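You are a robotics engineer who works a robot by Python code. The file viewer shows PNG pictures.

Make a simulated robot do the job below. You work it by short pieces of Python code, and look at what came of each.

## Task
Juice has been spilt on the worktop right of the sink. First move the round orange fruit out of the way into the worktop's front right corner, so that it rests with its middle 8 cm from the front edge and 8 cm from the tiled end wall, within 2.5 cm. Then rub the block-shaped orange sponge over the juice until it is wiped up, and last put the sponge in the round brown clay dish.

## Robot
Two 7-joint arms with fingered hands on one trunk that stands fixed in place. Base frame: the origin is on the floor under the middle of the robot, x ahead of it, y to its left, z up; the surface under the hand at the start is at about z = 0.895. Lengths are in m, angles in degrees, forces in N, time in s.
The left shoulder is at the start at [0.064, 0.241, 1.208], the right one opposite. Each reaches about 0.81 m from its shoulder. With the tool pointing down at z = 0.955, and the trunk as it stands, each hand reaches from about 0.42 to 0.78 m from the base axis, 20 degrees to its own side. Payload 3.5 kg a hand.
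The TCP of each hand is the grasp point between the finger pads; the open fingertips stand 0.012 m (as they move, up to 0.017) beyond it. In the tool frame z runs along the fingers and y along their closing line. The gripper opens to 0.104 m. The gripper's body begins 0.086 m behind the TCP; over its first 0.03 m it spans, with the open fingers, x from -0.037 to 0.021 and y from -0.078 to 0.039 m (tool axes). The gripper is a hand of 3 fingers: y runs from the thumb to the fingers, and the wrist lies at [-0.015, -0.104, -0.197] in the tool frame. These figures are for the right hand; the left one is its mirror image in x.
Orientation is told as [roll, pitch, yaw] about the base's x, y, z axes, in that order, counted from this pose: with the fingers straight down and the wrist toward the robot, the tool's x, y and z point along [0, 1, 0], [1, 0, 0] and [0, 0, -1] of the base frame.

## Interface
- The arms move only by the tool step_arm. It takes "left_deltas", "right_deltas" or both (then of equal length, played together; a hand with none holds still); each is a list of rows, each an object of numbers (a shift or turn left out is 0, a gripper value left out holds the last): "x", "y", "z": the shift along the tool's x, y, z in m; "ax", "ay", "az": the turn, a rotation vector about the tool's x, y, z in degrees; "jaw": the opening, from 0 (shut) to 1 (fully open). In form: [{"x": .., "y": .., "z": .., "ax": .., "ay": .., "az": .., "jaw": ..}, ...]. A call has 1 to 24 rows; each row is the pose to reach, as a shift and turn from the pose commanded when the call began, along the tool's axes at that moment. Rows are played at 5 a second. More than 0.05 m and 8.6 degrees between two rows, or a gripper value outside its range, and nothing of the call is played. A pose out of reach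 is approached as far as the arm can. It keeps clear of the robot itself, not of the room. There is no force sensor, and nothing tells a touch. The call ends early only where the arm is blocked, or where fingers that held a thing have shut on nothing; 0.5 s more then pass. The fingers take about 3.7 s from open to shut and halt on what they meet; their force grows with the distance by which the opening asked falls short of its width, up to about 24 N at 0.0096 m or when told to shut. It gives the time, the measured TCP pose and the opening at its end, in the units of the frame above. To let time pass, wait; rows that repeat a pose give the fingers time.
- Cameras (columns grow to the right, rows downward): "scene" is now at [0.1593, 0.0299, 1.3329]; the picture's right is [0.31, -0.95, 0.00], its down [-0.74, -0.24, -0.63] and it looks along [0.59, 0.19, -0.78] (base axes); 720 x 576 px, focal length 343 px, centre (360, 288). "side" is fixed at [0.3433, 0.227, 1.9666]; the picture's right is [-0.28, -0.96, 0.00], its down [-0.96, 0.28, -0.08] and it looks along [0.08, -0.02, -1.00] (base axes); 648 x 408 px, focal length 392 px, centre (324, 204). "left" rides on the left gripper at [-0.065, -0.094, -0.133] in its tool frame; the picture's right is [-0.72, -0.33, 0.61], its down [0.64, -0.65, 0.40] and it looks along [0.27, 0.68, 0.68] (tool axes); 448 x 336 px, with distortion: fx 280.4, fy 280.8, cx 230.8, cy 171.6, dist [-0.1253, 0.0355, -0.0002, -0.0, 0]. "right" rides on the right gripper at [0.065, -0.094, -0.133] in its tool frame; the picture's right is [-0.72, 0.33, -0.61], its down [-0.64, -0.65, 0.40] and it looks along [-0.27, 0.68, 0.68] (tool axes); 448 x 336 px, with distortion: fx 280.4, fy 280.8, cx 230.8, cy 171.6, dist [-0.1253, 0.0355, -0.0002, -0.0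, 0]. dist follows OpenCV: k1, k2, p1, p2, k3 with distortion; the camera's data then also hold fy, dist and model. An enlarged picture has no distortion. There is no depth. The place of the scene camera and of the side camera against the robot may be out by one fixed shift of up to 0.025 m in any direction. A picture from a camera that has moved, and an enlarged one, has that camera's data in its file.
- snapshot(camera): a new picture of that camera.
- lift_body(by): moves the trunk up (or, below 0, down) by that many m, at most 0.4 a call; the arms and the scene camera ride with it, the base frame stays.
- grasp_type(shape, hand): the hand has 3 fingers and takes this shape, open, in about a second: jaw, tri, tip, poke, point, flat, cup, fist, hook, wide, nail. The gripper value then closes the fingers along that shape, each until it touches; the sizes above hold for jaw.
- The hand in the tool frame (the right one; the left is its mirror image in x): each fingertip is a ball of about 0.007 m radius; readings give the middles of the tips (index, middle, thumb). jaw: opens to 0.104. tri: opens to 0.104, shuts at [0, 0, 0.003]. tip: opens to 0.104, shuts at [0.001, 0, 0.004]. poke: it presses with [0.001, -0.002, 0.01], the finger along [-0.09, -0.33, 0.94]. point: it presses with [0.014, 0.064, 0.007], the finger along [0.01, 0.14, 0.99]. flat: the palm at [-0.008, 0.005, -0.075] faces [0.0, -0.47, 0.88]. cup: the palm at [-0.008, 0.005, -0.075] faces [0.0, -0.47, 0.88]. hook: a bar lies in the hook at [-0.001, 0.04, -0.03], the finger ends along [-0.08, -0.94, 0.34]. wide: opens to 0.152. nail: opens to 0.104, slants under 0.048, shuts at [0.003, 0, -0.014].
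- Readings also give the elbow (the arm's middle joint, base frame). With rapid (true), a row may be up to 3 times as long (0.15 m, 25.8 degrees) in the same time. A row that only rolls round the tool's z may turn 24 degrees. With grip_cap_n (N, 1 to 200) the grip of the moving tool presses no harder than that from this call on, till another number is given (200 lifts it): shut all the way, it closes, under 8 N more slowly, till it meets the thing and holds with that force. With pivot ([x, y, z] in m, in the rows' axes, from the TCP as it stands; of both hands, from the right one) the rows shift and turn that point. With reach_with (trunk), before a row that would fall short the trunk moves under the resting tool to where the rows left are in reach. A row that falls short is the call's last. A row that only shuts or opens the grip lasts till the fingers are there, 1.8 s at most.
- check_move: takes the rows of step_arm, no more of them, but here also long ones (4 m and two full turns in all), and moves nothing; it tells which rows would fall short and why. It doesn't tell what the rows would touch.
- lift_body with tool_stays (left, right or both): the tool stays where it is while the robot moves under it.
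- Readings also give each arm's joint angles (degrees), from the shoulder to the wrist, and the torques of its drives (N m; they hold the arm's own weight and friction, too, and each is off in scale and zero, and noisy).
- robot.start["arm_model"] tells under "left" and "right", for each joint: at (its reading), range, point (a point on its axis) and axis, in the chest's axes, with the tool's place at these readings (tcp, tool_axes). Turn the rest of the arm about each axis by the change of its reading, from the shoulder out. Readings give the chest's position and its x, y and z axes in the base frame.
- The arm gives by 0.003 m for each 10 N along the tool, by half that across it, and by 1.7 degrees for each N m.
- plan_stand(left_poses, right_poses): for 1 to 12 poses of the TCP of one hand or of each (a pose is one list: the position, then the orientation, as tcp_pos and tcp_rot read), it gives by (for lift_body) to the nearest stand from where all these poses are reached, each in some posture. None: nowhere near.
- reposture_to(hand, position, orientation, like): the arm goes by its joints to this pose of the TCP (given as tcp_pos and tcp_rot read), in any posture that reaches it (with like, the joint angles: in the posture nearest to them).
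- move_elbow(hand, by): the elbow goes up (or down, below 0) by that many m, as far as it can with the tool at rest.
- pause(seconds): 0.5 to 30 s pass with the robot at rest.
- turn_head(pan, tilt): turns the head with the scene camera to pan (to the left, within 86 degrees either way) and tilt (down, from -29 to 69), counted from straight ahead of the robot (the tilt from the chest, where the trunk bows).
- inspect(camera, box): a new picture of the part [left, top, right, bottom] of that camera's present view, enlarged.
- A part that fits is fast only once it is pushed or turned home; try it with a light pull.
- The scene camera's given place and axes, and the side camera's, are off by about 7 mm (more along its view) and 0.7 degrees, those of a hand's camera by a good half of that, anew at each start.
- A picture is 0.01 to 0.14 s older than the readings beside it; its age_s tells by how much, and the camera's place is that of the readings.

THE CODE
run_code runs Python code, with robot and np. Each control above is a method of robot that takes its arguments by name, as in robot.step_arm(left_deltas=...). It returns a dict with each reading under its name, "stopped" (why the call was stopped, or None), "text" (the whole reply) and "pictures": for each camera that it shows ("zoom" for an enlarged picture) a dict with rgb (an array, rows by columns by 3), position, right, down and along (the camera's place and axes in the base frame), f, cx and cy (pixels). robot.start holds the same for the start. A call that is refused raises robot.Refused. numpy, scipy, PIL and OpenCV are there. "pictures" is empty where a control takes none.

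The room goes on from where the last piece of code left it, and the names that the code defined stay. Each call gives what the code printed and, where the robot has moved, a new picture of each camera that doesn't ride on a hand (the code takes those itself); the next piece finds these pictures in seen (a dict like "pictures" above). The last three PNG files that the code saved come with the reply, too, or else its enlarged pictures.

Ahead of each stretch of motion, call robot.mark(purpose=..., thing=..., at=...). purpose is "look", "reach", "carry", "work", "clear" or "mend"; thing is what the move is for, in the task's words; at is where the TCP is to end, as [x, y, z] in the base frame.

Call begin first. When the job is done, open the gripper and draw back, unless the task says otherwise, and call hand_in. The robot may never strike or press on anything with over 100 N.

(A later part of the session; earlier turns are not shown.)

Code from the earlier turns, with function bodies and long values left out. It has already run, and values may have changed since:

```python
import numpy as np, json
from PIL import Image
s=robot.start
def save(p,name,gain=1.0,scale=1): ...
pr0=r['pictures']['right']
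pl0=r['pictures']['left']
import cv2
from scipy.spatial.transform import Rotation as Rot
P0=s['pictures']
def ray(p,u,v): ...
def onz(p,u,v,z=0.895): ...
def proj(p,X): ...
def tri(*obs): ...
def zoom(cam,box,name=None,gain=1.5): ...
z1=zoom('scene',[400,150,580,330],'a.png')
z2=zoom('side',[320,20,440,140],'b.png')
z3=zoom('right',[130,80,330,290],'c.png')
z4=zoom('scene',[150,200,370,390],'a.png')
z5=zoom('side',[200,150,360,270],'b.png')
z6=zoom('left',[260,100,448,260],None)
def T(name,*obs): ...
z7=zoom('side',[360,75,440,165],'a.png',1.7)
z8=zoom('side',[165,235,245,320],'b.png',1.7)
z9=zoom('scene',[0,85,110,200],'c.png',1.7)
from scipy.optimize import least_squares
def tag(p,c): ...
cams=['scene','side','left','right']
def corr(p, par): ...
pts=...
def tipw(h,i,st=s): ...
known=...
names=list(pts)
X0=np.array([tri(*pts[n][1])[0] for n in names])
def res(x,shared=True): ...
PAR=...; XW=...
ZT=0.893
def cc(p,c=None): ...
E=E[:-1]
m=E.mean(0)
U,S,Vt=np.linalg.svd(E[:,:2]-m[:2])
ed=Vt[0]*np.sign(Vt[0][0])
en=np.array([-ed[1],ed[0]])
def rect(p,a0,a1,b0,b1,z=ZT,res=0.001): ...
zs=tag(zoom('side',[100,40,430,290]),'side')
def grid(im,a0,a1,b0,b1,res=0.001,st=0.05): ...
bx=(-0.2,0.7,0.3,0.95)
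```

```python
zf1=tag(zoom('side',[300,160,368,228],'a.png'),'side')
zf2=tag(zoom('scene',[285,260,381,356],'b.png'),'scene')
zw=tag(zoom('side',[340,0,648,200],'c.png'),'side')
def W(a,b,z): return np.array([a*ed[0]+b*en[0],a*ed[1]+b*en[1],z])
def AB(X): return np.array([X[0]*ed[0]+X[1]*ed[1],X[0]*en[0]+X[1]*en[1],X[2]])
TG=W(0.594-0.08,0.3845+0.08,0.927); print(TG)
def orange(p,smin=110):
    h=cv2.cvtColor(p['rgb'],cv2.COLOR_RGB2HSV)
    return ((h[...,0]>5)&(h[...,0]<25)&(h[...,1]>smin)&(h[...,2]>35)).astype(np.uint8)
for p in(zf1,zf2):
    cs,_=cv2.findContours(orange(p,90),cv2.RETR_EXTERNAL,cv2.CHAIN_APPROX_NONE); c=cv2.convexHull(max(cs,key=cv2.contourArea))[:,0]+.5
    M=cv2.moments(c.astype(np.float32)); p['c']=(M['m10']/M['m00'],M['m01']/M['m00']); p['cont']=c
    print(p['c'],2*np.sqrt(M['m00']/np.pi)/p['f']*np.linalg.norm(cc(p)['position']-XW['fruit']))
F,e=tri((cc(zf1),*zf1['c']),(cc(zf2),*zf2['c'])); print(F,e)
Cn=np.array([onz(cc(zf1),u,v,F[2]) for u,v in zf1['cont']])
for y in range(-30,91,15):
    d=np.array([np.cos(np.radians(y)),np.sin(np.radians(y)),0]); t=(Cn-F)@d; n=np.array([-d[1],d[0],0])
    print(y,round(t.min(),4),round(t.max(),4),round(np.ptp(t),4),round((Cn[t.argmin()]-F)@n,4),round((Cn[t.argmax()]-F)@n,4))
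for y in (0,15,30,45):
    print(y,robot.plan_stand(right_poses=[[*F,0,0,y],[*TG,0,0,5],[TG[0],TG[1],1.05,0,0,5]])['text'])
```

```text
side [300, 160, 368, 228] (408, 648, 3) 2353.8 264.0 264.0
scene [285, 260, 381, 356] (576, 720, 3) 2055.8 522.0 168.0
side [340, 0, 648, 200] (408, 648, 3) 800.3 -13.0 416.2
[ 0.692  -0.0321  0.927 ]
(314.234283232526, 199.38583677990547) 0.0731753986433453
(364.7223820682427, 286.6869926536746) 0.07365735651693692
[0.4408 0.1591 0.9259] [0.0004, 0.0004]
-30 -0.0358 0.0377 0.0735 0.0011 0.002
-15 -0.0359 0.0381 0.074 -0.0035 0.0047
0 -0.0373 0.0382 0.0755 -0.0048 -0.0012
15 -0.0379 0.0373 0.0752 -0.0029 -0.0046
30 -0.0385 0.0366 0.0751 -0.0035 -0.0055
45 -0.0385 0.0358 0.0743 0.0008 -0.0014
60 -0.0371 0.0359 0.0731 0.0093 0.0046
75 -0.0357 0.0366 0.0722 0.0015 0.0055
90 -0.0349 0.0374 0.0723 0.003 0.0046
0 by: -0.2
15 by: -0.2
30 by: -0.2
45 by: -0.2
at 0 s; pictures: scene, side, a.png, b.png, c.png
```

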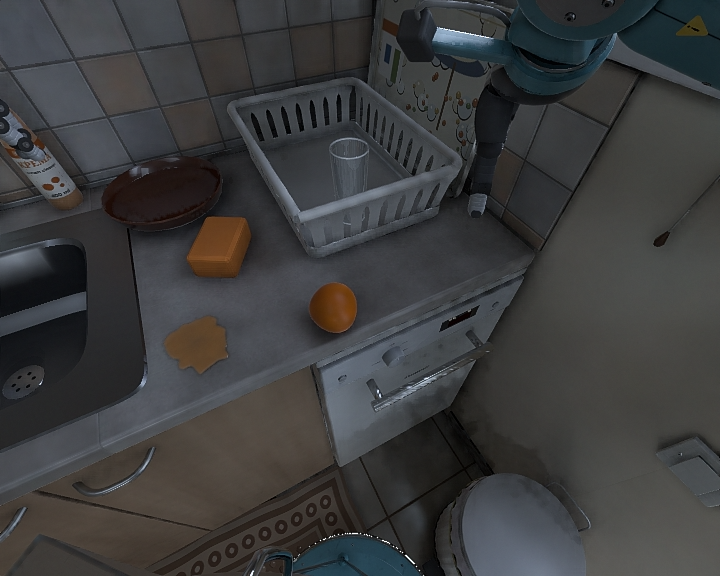

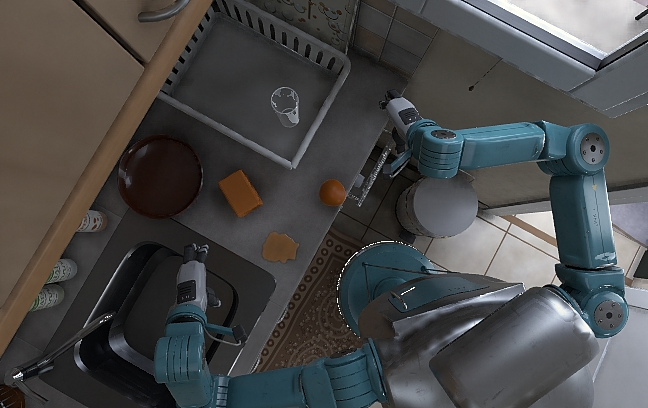

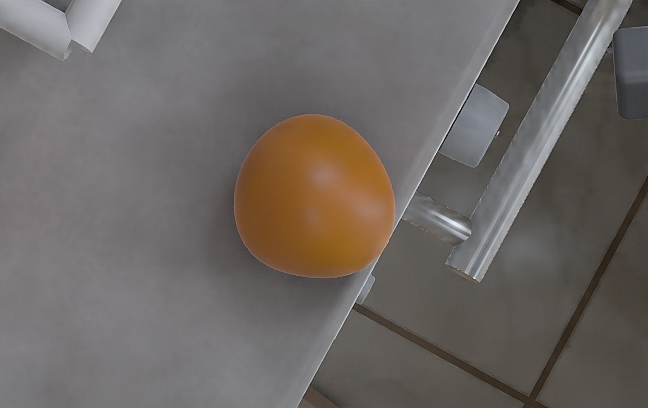

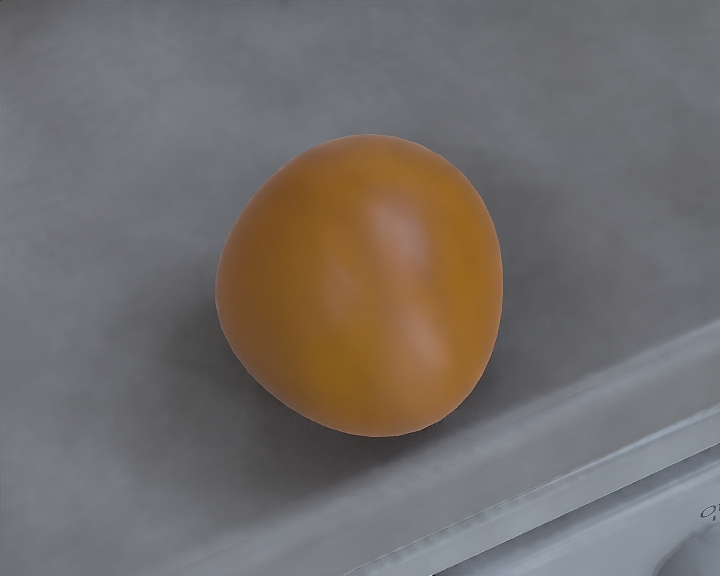

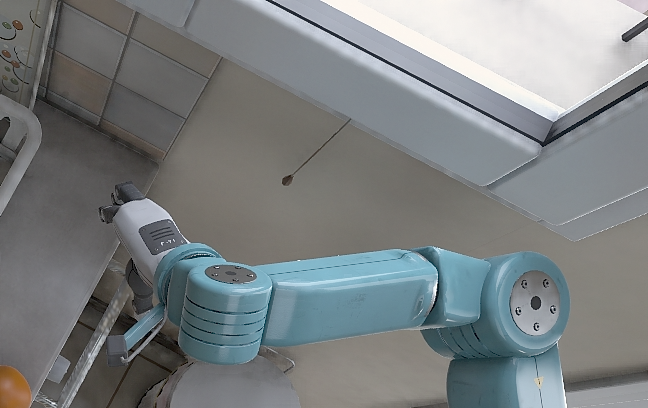

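```python
R0=np.array([[0,1,0],[1,0,0],[0,0,-1.]]).T
def RM(rpy): return Rot.from_euler('xyz',rpy,degrees=True).as_matrix()@R0
def RPY(R): return Rot.from_matrix(R@R0.T).as_euler('xyz',degrees=True)
AM=s['arm_model']
def fk(h,q,st=s):
    m=AM[h]; R=np.eye(3); t=np.zeros(3); P=[]
    for i in range(7):
        p=np.array(m['point'][i]); a=np.array(m['axis'][i]); P.append(R@p+t)
        Ri=Rot.from_rotvec(a/np.linalg.norm(a)*np.radians(q[i]-m['at'][i])).as_matrix()
        t=t+R@(p-Ri@p); R=R@Ri
    Rc=np.array(st['chest axes']).T; pc=np.array(st['chest position'])
    return pc+Rc@(R@np.array(m['tcp'])+t),Rc@R@np.array(m['tool_axes']).T,np.array([pc+Rc@p for p in P])
for h in('left','right'):
    p,R,P=fk(h,s[h+'_joint angles']); print(p,RPY(R)); print(P)
    print(max(np.linalg.norm(np.diff(fk(h,[0,0,0,e,0,0,0])[2][[1,5]],axis=0)) for e in range(2,60)))
CMD={h:(np.array(s[h+'_tcp_pos']),RM([0,0,0])) for h in('left','right')}
def rows(h,poses,frm=None):
    p0,Rr=frm or CMD[h]; out=[]
    for p,R,j in poses:
        d=Rr.T@(np.array(p)-p0); w=np.degrees(Rot.from_matrix(Rr.T@R).as_rotvec())
        r=dict(x=float(d[0]),y=float(d[1]),z=float(d[2]),ax=float(w[0]),ay=float(w[1]),az=float(w[2]))
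        if j is not None: r['jaw']=float(j)
        out.append(r)
    return out
def chk(h,poses):
    r=robot.check_move(**{h+'_deltas':rows(h,poses)}); return r['text']
for pitch in (0,-8,-15):
    Rg=RM([0,pitch,20]); Rp=RM([0,pitch,5])
    print(pitch,chk('right',[(F+[0,0,.08],Rg,None),(F,Rg,None),(F+[0,0,.04],Rg,None),(TG+[0,0,.04],Rp,None),(TG,Rp,None),(TG+[-.02,0,.08],Rp,None)]))
    print(robot.plan_stand(right_poses=[[*F,0,pitch,20],[*TG,0,pitch,5]])['text'],robot.plan_stand(right_poses=[[*F,0,pitch,20]])['text'])
```

```text
[0.3264 0.4636 1.1544] [-0.0464  0.0112 -0.0294]
[[0.0645 0.1732 1.2084]
 [0.0645 0.2402 1.2084]
 [0.0611 0.3247 1.1761]
 [0.0703 0.5306 1.1222]
 [0.125  0.5325 1.1982]
 [0.222  0.479  1.3517]
 [0.2551 0.4789 1.3077]]
0.5828844210362001
[0.5227 0.0038 1.1311] [ 0.0145 -0.0223  0.0107]
[[ 0.0646 -0.1738  1.2084]
 [ 0.0646 -0.2408  1.2084]
 [ 0.1525 -0.2593  1.2197]
 [ 0.3623 -0.2751  1.2534]
 [ 0.3993 -0.1934  1.2802]
 [ 0.4181 -0.0113  1.3283]
 [ 0.4513 -0.0113  1.2844]]
0.582877755224219
0 every row is in reach
right fingertips at the last pose, as now bent (base frame): [[0.729, -0.022, 1.004], [0.732, -0.039, 1.003], [0.613, -0.038, 1.005]]
by: -0.2 by: 0.0
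-8 every row is in reach
right fingertips at the last pose, as now bent (base frame): [[0.729, -0.022, 1.012], [0.732, -0.039, 1.011], [0.614, -0.038, 0.997]]
by: -0.2 by: 0.0
-15 every row is in reach
right fingertips at the last pose, as now bent (base frame): [[0.728, -0.022, 1.019], [0.731, -0.039, 1.018], [0.616, -0.038, 0.99]]
by: -0.2 by: 0.0
at 0 s; pictures: scene, side
```

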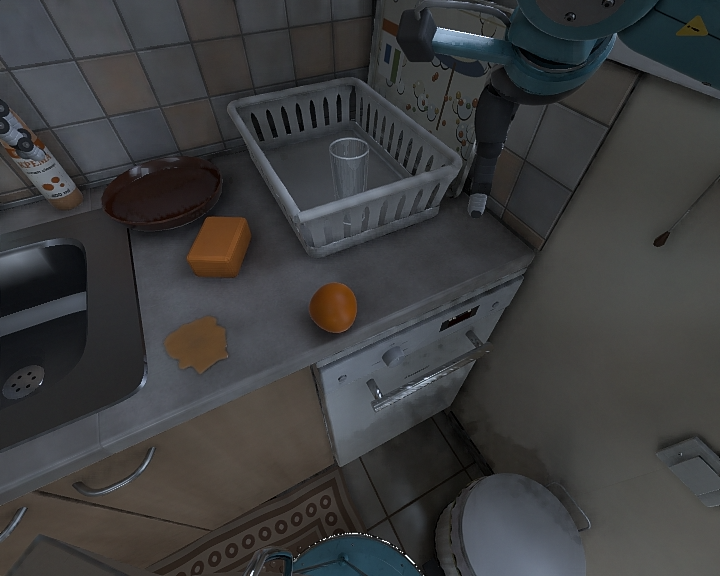

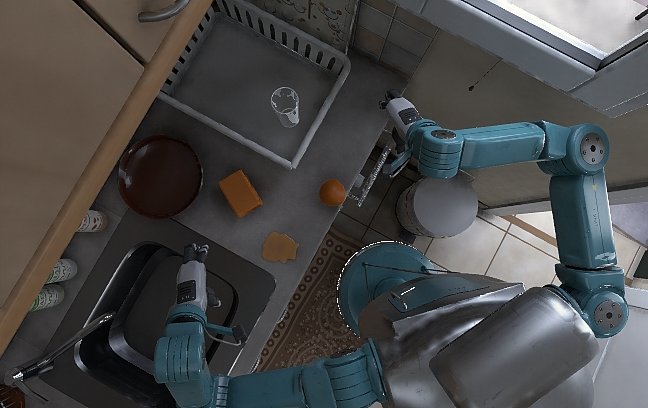

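```python
from math import comb
def bez(ctrl,t):
    n=len(ctrl)-1; return sum(comb(n,i)*t**i*(1-t)**(n-i)*np.array(c,float) for i,c in enumerate(ctrl))
def ease(t,k=0.7): return (1-k)*t+k*(3*t*t-2*t**3)
def path(h,ctrl,R1,n,jaw=None,frm=None,rspan=(0,1),k=0.7):
    p0,Ra=frm or CMD[h]; c=[p0]+list(ctrl)
    tt=np.linspace(0,1,400); PP=np.array([bez(c,t) for t in tt]); L=np.r_[0,np.cumsum(np.linalg.norm(np.diff(PP,axis=0),axis=1))]
    w=Rot.from_matrix(Ra.T@R1).as_rotvec(); out=[]
    for i in range(1,n+1):
        u=ease(i/n,k); t=np.interp(u*L[-1],L,tt) if L[-1]>1e-6 else u
        ur=ease(np.clip((i/n-rspan[0])/(rspan[1]-rspan[0]),0,1),0.4)
        j=jaw if (jaw is None or np.isscalar(jaw)) else jaw[0]+(jaw[1]-jaw[0])*i/n
        out.append((bez(c,t),Ra@Rot.from_rotvec(w*ur).as_matrix(),j))
    return out
ST=s
def show(r,h):
    print('t',r['time'],'stopped',r['stopped'])
    for k in('tcp_pos','tcp_rot','grip_width','fingertips','joint angles','joint torques','elbow'): print(' ',h,k,r.get(h+'_'+k))
    print('  chest',r.get('chest position'))
def go(h,poses,**kw):
    global ST
    r=robot.step_arm(**{h+'_deltas':rows(h,poses)},**kw); ST=r
    if r['stopped'] is None: CMD[h]=(np.array(poses[-1][0]),poses[-1][1])
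    else:
        print(r['text']); CMD[h]=(np.array(r[h+'_tcp_pos']),RM(r[h+'_tcp_rot']))
    show(r,h); return r
def snap(c,name=None,sc=2):
    p=tag(robot.snapshot(camera=c)['pictures'][c],c)
    if name: save(p,name,1.5,sc)
    return p
Rg=RM([0,0,20]); A=np.array([F[0],F[1],0.995])
pp=path('right',[[F[0]+0.005,F[1]-0.01,1.10],A],Rg,11)
print(chk('right',pp))
robot.mark(purpose='reach',thing='round orange fruit',at=[float(F[0]),float(F[1]),0.927])
r=go('right',pp); print(r['text'])
pr1=snap('right','a.png')
print(proj(cc(pr1),F)*2,proj(pr1,F)*2)
zA=tag(zoom('scene',[230,160,450,380],'b.png'),'scene')
```

```text
every row is in reach
right fingertips at the last pose, as now bent (base frame): [[0.493, 0.184, 0.992], [0.5, 0.168, 0.991], [0.385, 0.138, 0.993]]
t 2.7 stopped None
  right tcp_pos [0.4405, 0.1586, 0.996]
  right tcp_rot [-0.2, -0.2, 20.1]
  right grip_width 0.104
  right fingertips [[0.0053, 0.0581, 0.0026], [-0.011, 0.0586, 0.004], [-0.0002, -0.0589, 0.0019]]
  right joint angles [97.3, -7.9, -93.0, 90.5, -126.7, 80.7, -97.5]
  right joint torques [16.22, -1.67, 7.07, -1.55, -0.69, -0.16, -0.01]
  right elbow [0.3593, -0.174, 1.2082]
  chest [0.0447, -0.0002, 1.2108]
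time: 2.7
left_tcp_pos: [0.3268, 0.4647, 1.1542]
left_tcp_rot: [-0.1, 0.0, 0.1]
left_grip_width: 0.1036
left_shape: jaw
left_fingertips: [[-0.0059, 0.0583, 0.0037], [0.0109, 0.0597, 0.0036], [0.0, -0.0594, 0.002]]
left_joint angles: [1.1, 69.0, 58.9, 124.9, 85.0, -109.9, 17.5]
left_joint torques: [2.99, 12.25, 5.0, 0.05, -0.06, 0.65, -0.01]
left_elbow: [0.0722, 0.533, 1.1215]
right_tcp_pos: [0.4405, 0.1586, 0.996]
right_tcp_rot: [-0.2, -0.2, 20.1]
right_grip_width: 0.104
right_shape: jaw
right_fingertips: [[0.0053, 0.0581, 0.0026], [-0.011, 0.0586, 0.004], [-0.0002, -0.0589, 0.0019]]
right_joint angles: [97.3, -7.9, -93.0, 90.5, -126.7, 80.7, -97.5]
right_joint torques: [16.22, -1.67, 7.07, -1.55, -0.69, -0.16, -0.01]
right_elbow: [0.3593, -0.174, 1.2082]
right joints allow a turn about the tool's z of: [40.0, -50.0]
trunk travel left (down, up): [-0.304, 0.45]
chest position: [0.0447, -0.0002, 1.2108]
chest axes: [[0.9923, 0.0, -0.1239], [0.0, 1.0, -0.0001], [0.1239, 0.0001, 0.9923]]
head pan, tilt: [18.0, 51.3]
[345.8403 498.0183] [343.3939 496.2257]
scene [230, 160, 450, 380] (576, 720, 3) 897.1 412.4 335.1
at 3 s; pictures: scene, side, a.png, b.png
```

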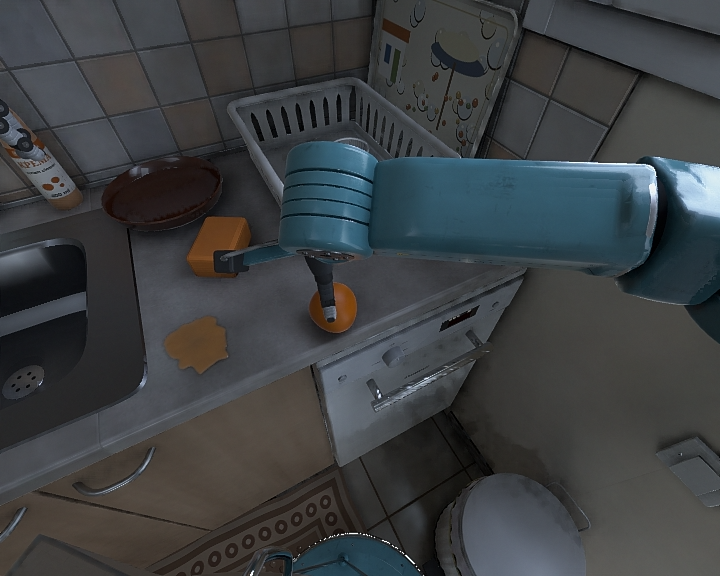

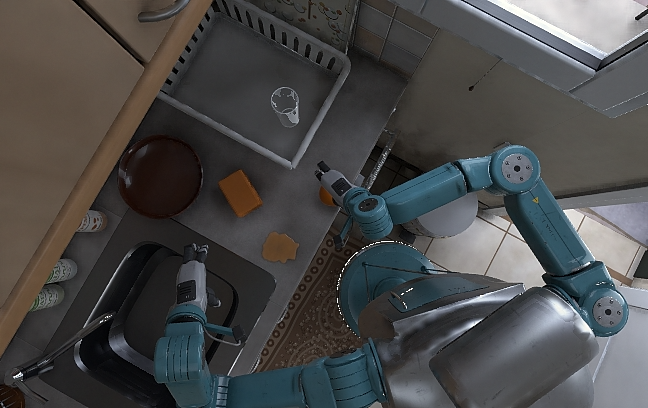

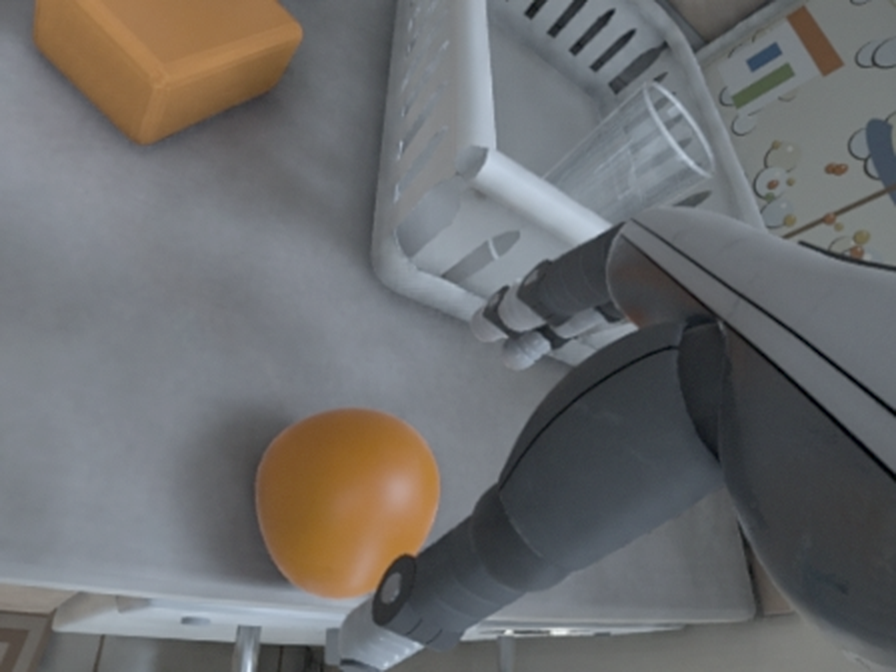

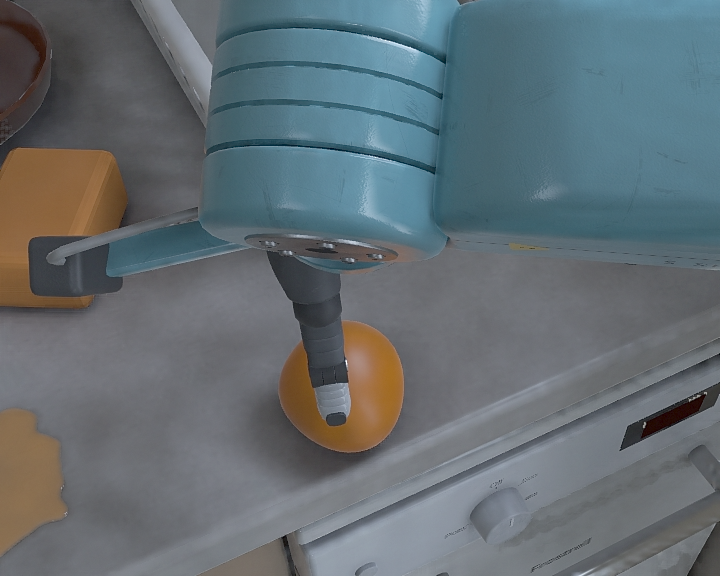

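```python
zc0=tag(zoom('side',[320,30,440,150]),'side'); sc1=snap('scene')
G=np.array([F[0]+0.0003,F[1]-0.001,0.925])
pp=path('right',[G],Rg,6)
r=go('right',pp+[(G,Rg,None),(G,Rg,0.0)],grip_cap_n=12)
pr2=snap('right','a.png')
zA=tag(zoom('scene',[270,240,400,370],'b.png'),'scene')
```

```text
side [320, 30, 440, 150] (408, 648, 3) 1333.8 133.6 591.6
t 6.5 stopped None
  right tcp_pos [0.4403, 0.1575, 0.9246]
  right tcp_rot [-0.1, -0.2, 20.1]
  right grip_width 0.066
  right fingertips [[0.0054, 0.0369, 0.0042], [-0.011, 0.0376, 0.0045], [-0.0008, -0.042, 0.0037]]
  right joint angles [84.3, -7.7, -94.2, 88.1, -139.3, 79.8, -99.1]
  right joint torques [16.23, -2.7, 7.46, 0.16, -0.81, -0.19, 0.05]
  right elbow [0.3521, -0.173, 1.1367]
  chest [0.0446, -0.0003, 1.2114]
scene [270, 240, 400, 370] (576, 720, 3) 1518.1 470.8 212.7
at 7 s; pictures: scene, side, a.png, b.png
```

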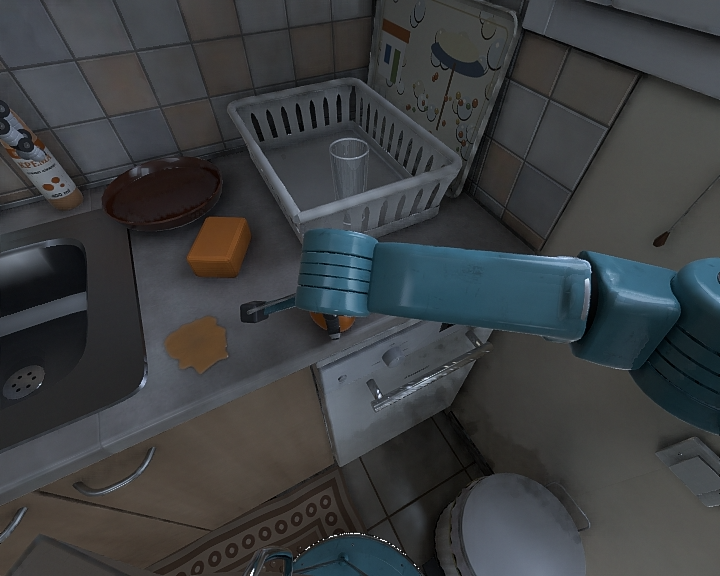

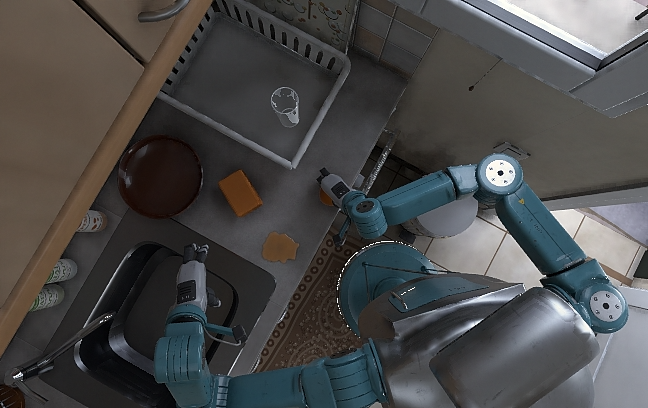

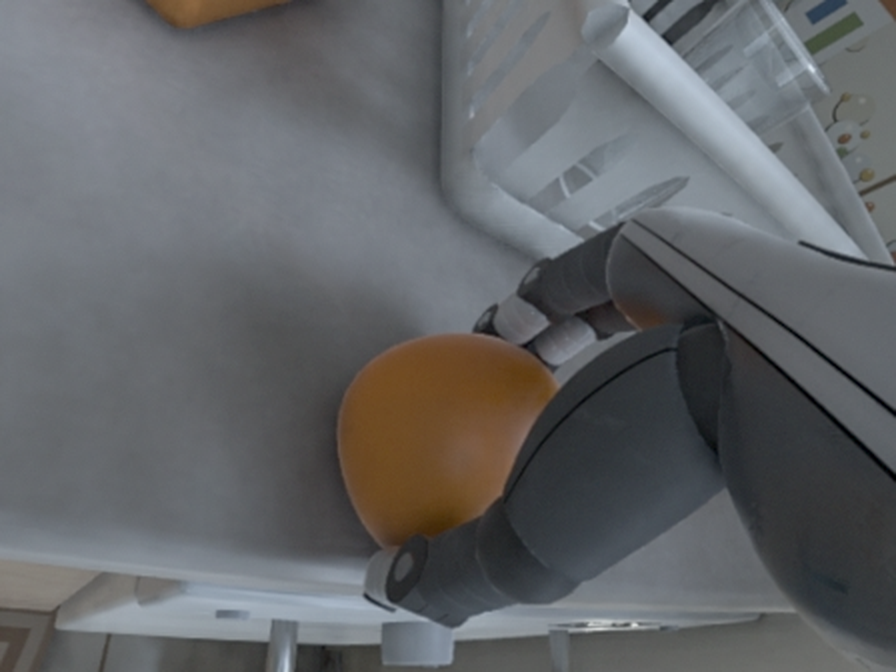

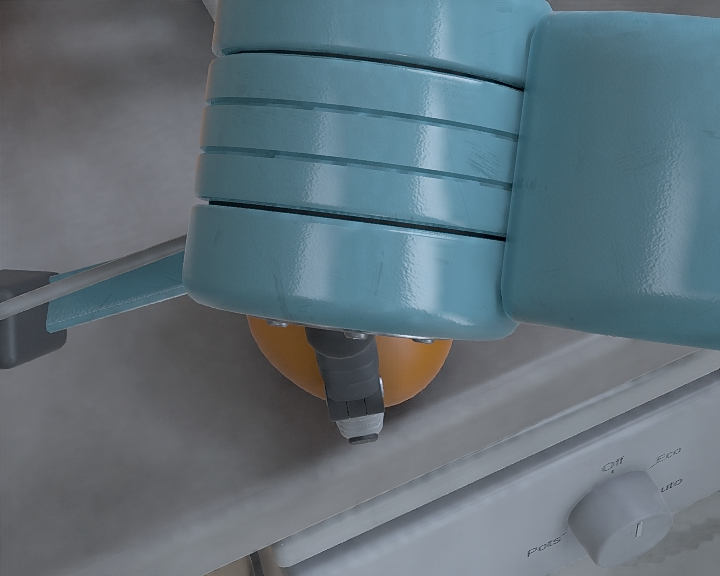

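```python
def overlay(p,Xs,name,sc=1,col=(0,255,0)):
    im=np.clip((p['rgb']/255.)**(1/1.5)*255,0,255).astype(np.uint8); im=cv2.resize(im,None,fx=sc,fy=sc,interpolation=cv2.INTER_CUBIC)
    for X in Xs:
        u,v=proj(cc(p),X)*sc
        if abs(u)<1e4 and abs(v)<1e4: cv2.circle(im,(int(u),int(v)),1,col,-1)
    Image.fromarray(im).save(name)
q=cc(zf2); Cs=[]
for u,v in zf2['cont']:
    o,d=ray(q,u,v); Cs.append(o+d*np.linalg.norm(F-o))
overlay(zA,Cs,'a.png')
def sil(p,c,r):
    o=cc(p)['position']; d=c-o; D=np.linalg.norm(d); d/=D; u=np.cross(d,[0,0,1]); u/=np.linalg.norm(u); v=np.cross(d,u); rr=r*D/np.sqrt(D*D-r*r)
    return [c+rr*(u*np.cos(t)+v*np.sin(t)) for t in np.linspace(0,6.28,60)]
lines=[W(a,0.3845,0.885) for a in np.arange(0,0.595,.01)]+[W(0.594,b,0.9) for b in np.arange(.385,0.6,.01)]+[W(a,0.532,1.005) for a in np.arange(0.2,0.5,.01)]
overlay(pr2,lines+sil(pr2,F,0.0367),'b.png',2)
overlay(pr1,lines+sil(pr1,F,0.0367)+[XW[n] for n in names if n[0] in 'sb'],'c.png',2)
```

```text
at 7 s; pictures: a.png, b.png, c.png
```

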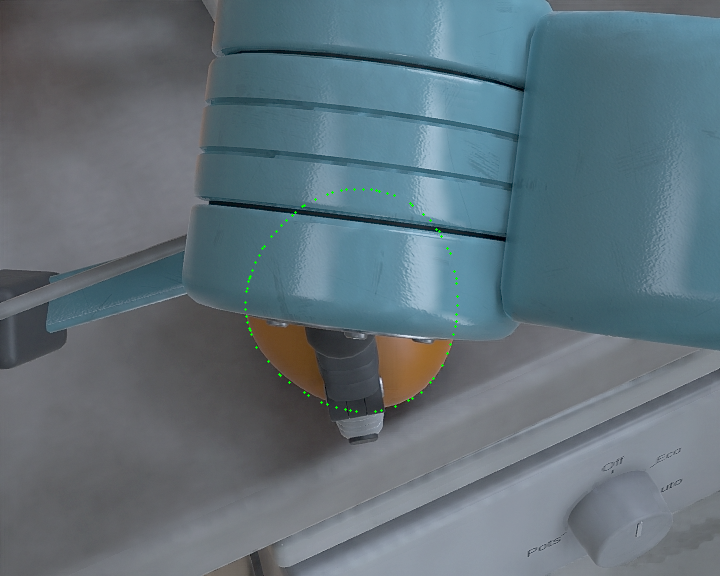

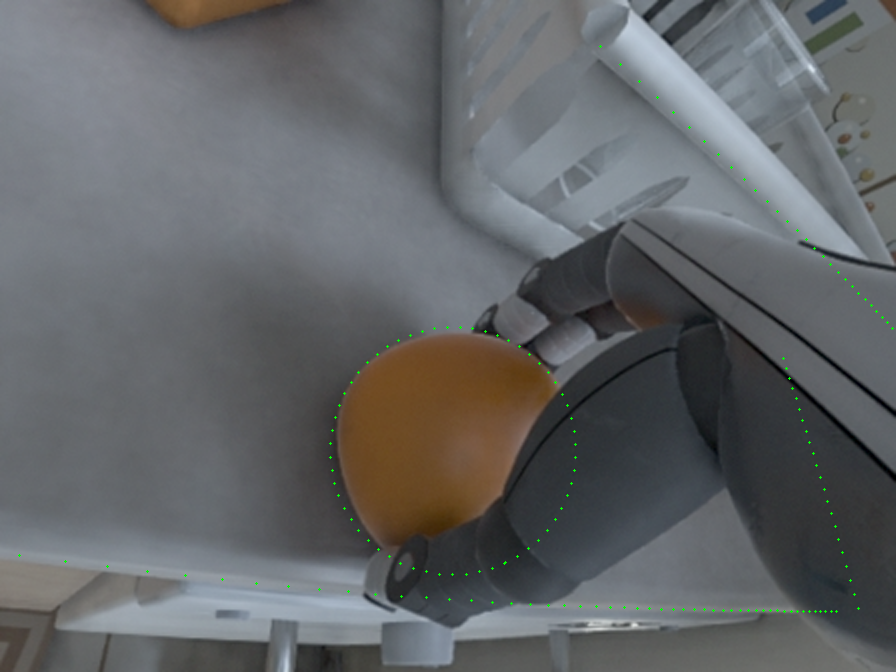

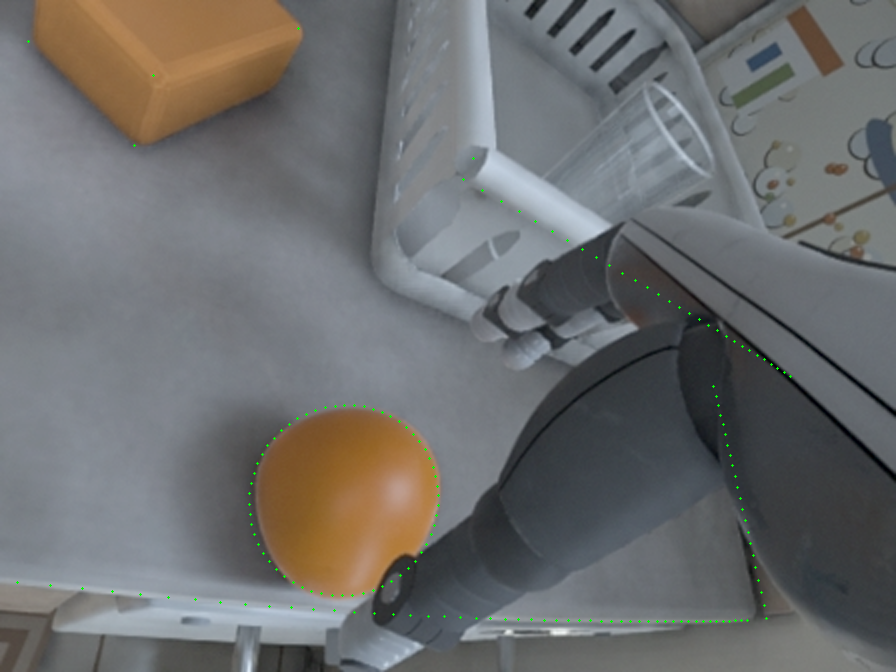

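```python
Rp=RM([0,0,5])
off=Rg.T@(F+[0.001,0,0]-np.array(r['right_tcp_pos'])); print(off)
PL=TG-Rp@off; PL[2]=0.925; print(PL)
g=AB(G); t=AB(PL)
pp=path('right',[W(g[0],g[1],0.985),W(g[0]+.05,g[1]+.01,0.96),W(t[0]-.03,0.43,0.96),W(t[0],t[1],0.965),PL+[0,0,.010]],Rp,17,k=0.9)
for p,R,j in pp: print(AB(p))
print(chk('right',pp))
robot.mark(purpose='carry',thing='round orange fruit',at=[float(v) for v in PL])
r=go('right',pp)
pr3=snap('right')
Fh=np.array(r['right_tcp_pos'])+RM(r['right_tcp_rot'])@off
overlay(pr3,lines+sil(pr3,Fh,0.0367),'a.png',2)
zA=tag(zoom('side',[320,30,460,170],'b.png'),'side')
for p in(pr2,pr3):
    m=orange(p,90)[150:290,150:290]; ys,xs=np.nonzero(m); print(m.sum(),xs.mean(),ys.mean(),xs.min(),ys[xs<100].min())
```

```text
[ 0.001   0.002  -0.0013]
[ 0.6901 -0.0333  0.925 ]
[0.2021 0.4229 0.9301]
[0.2042 0.4232 0.9408]
[0.2139 0.4243 0.9528]
[0.2325 0.4259 0.9597]
[0.2557 0.4276 0.9627]
[0.2817 0.4293 0.9638]
[0.3097 0.4313 0.9639]
[0.3388 0.4335 0.9635]
[0.3682 0.436  0.9627]
[0.3972 0.4389 0.9617]
[0.425  0.4421 0.9605]
[0.4508 0.4457 0.9589]
[0.4738 0.4498 0.9569]
[0.493  0.4543 0.9537]
[0.5071 0.4589 0.9484]
[0.513  0.4619 0.9401]
[0.5135 0.4623 0.935 ]
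every row is in reach
right fingertips at the last pose, as now bent (base frame): [[0.726, -0.025, 0.931], [0.729, -0.042, 0.931], [0.648, -0.038, 0.932]]
t 10.3 stopped None
  right tcp_pos [0.6887, -0.0325, 0.9342]
  right tcp_rot [0.1, 0.0, 5.1]
  right grip_width 0.0654
  right fingertips [[0.0054, 0.0369, 0.0042], [-0.011, 0.0376, 0.0045], [-0.0008, -0.042, 0.0037]]
  right joint angles [87.3, 2.2, -86.2, 44.4, -124.8, 57.2, -134.3]
  right joint torques [24.26, -1.9, 4.89, 0.09, -0.7, -0.46, 0.06]
  right elbow [0.3623, -0.2223, 1.1581]
  chest [0.0448, -0.0003, 1.2112]
side [320, 30, 460, 170] (408, 648, 3) 1143.3 131.7 507.1
8131 67.93248062968884 65.11400811708278 19 18
7431 64.39039160274525 65.14829767191495 19 17
at 10 s; pictures: scene, side, a.png, b.png
```

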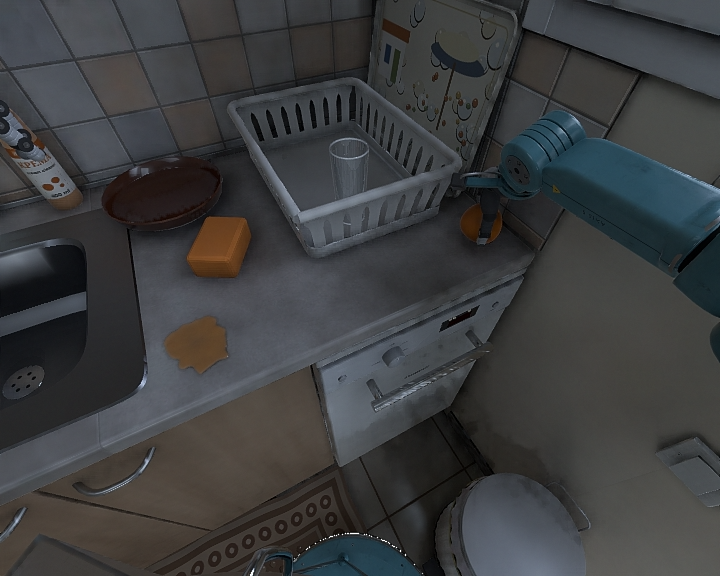

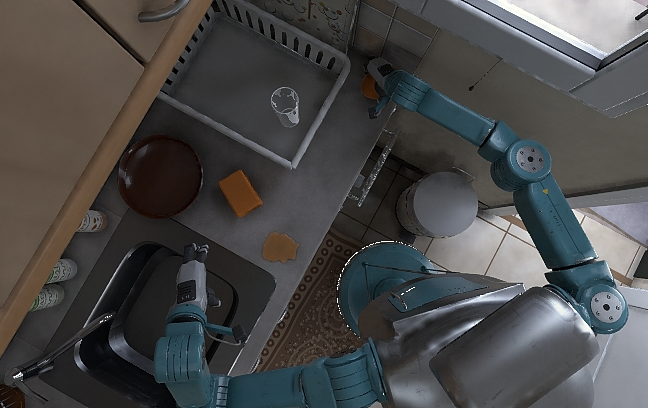

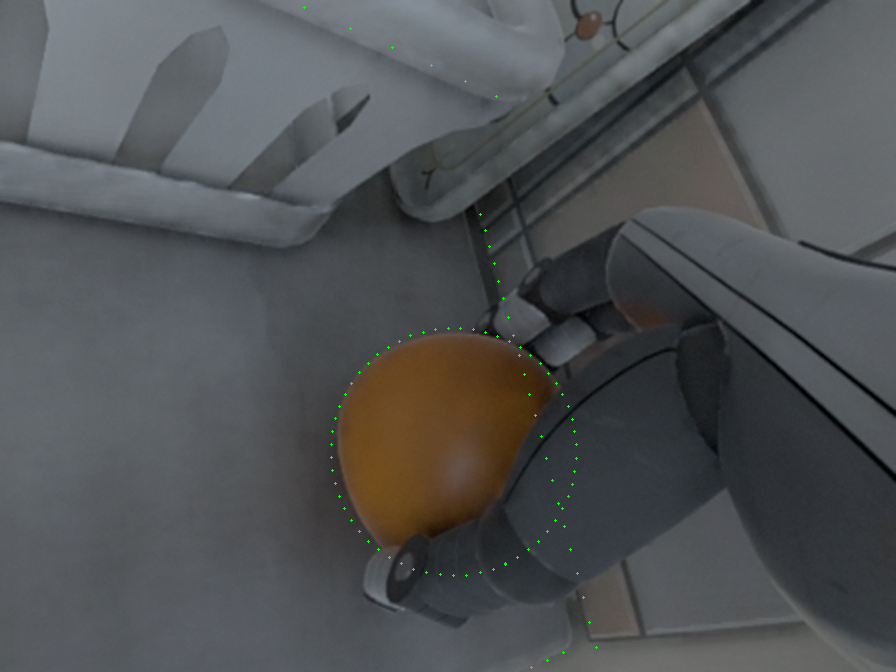

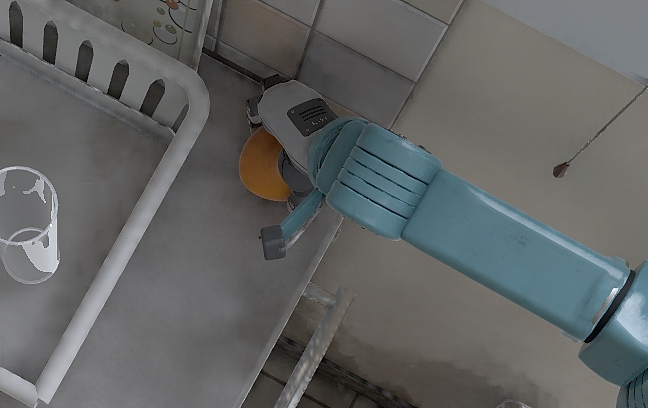

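```python
PL2=np.array([PL[0]+0.001,PL[1]-0.0005,0.9238])
robot.mark(purpose='carry',thing='round orange fruit',at=[float(v) for v in PL2])
r=go('right',path('right',[PL2],Rp,4))
robot.mark(purpose='clear',thing='round orange fruit',at=[float(v) for v in PL2])
r=go('right',[(PL2,Rp,j) for j in (0.66,0.72,0.79,0.90)])
pr4=snap('right')
overlay(pr4,lines+sil(pr4,np.r_[TG[:2],F[2]],0.0367),'a.png',2)
zA=tag(zoom('side',[320,30,440,150]),'side'); overlay(zA,lines+sil(zA,np.r_[TG[:2],F[2]],0.0367),'b.png')
zB=tag(zoom('scene',[420,160,550,290]),'scene'); overlay(zB,lines+sil(zB,np.r_[TG[:2],F[2]],0.0367),'c.png')
```

```text
t 11.3 stopped None
  right tcp_pos [0.6908, -0.0346, 0.9247]
  right tcp_rot [0.0, 0.0, 5.1]
  right grip_width 0.0654
  right fingertips [[0.0054, 0.0369, 0.0042], [-0.011, 0.0376, 0.0045], [-0.0008, -0.042, 0.0037]]
  right joint angles [86.4, 1.6, -86.5, 42.6, -125.0, 55.7, -134.9]
  right joint torques [22.42, -2.43, 4.79, 0.24, -0.56, -0.57, -0.01]
  right elbow [0.3619, -0.2193, 1.1542]
  chest [0.0447, -0.0004, 1.2112]
t 13.3 stopped None
  right tcp_pos [0.6919, -0.0349, 0.9233]
  right tcp_rot [0.0, 0.0, 5.1]
  right grip_width 0.0941
  right fingertips [[0.0061, 0.0537, 0.0034], [-0.0113, 0.0542, 0.0039], [0.0001, -0.0549, 0.0036]]
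  right joint angles [86.3, 1.5, -86.5, 42.4, -125.0, 55.6, -134.9]
  right joint torques [22.84, -2.35, 4.78, 0.08, -0.53, -0.42, 0.03]
  right elbow [0.363, -0.2186, 1.1548]
  chest [0.0446, -0.0003, 1.2112]
side [320, 30, 440, 150] (408, 648, 3) 1333.8 133.6 591.6
scene [420, 160, 550, 290] (576, 720, 3) 1518.1 -193.8 567.1
at 13 s; pictures: scene, side, a.png, b.png, c.png
```

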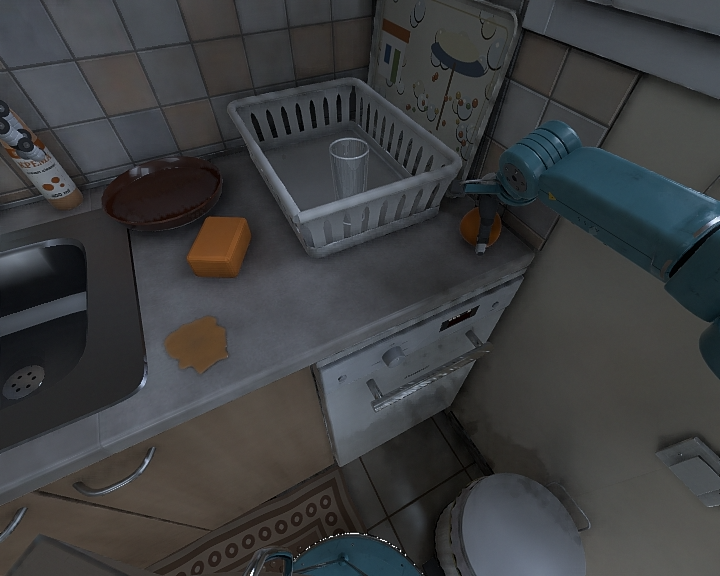

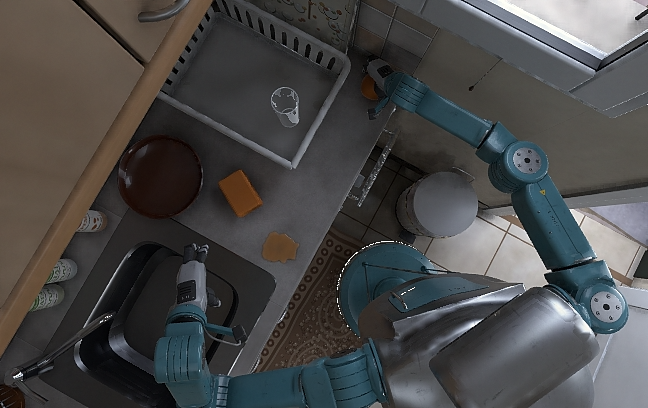

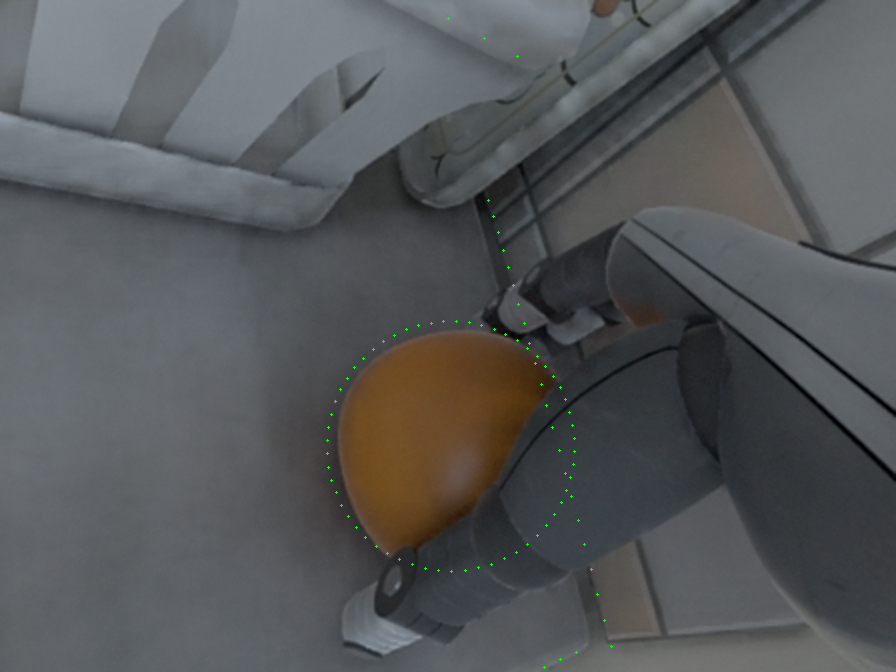

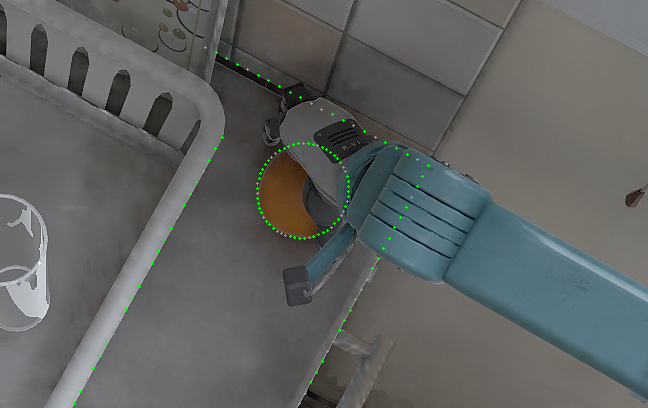

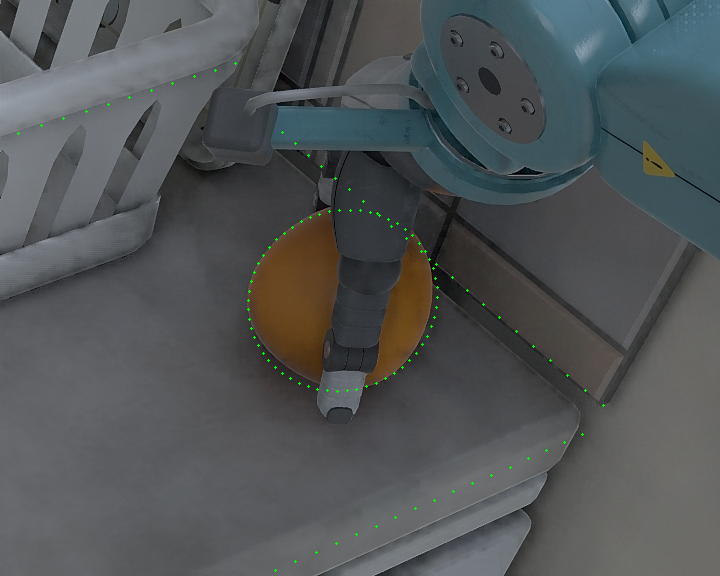

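```python
zd1=tag(zoom('side',[105,125,275,232],'a.png',1.9),'side')
zd2=tag(zoom('scene',[90,140,270,284],'b.png',1.9),'scene')
SP=np.mean([XW[n] for n in('sflt','sfrt','snrt','snlt')],0); print(SP)
d=(XW['sflt']+XW['sfrt']-XW['snrt']-XW['snlt'])/2; d2=(XW['sflt']-XW['sfrt']-XW['snrt']+XW['snlt'])/2
print(np.degrees(np.arctan2(d[1],d[0])),np.linalg.norm(d),np.degrees(np.arctan2(d2[1],d2[0])),np.linalg.norm(d2))
SG=np.r_[SP[:2],0.919]; D=W(0.018,0.85,0.93); print(D)
for yg,yw,yd in[(-75,-45,10),(-75,-60,0),(-75,-45,-15),(105,45,45)]:
    print(yg,yw,yd,chk('left',[(SG+[0,0,.07],RM([0,0,yg]),None),(SG,RM([0,0,yg]),None),(W(0.07,.478,.92),RM([0,0,yw]),None),(W(-0.03,.45,.918),RM([0,0,yw]),None),(W(0.05,.5,.918),RM([0,0,yw]),None),(D+[0,0,.06],RM([0,0,yd]),None),(D,RM([0,0,yd]),None)]))
```

```text
side [105, 125, 275, 232] (408, 648, 3) 1495.3 834.8 301.2
scene [90, 140, 270, 284] (576, 720, 3) 1370.5 1080.0 592.0
[0.5091 0.3982 0.9392]
15.386592861673007 0.105220062375022 103.72840374775797 0.06760974093261547
[0.6113 0.5909 0.93  ]
-75 -45 10 every row is in reach
left fingertips at the last pose, as now bent (base frame): [[0.669, 0.595, 0.927], [0.667, 0.612, 0.926], [0.553, 0.58, 0.928]]
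-75 -60 0 every row is in reach
left fingertips at the last pose, as now bent (base frame): [[0.669, 0.585, 0.927], [0.67, 0.602, 0.926], [0.552, 0.59, 0.928]]
-75 -45 -15 left hand would fall short: row 6, 7 (row 6: joint 1, 5 at its end (1 is at the shoulder); short by 0.035 m and 3.0 degrees; the last pose is in reach with the trunk moved by -0.1 m; with reach_with the robot looks for a place from which the rows are in reach)
left fingertips at the last pose, as now bent (base frame): [[0.665, 0.57, 0.927], [0.671, 0.586, 0.926], [0.554, 0.606, 0.928]]
105 45 45 left hand would fall short: row 4, 5 (row 4: joint 4 at its end (1 is at the shoulder); short by 0.081 m and 0.0 degrees; another posture of the arm reaches the last pose; with reach_with the robot looks for a place from which the rows are in reach)
left fingertips at the last pose, as now bent (base frame): [[0.656, 0.627, 0.927], [0.645, 0.64, 0.926], [0.569, 0.549, 0.928]]
at 13 s; pictures: scene, side, a.png, b.png
```

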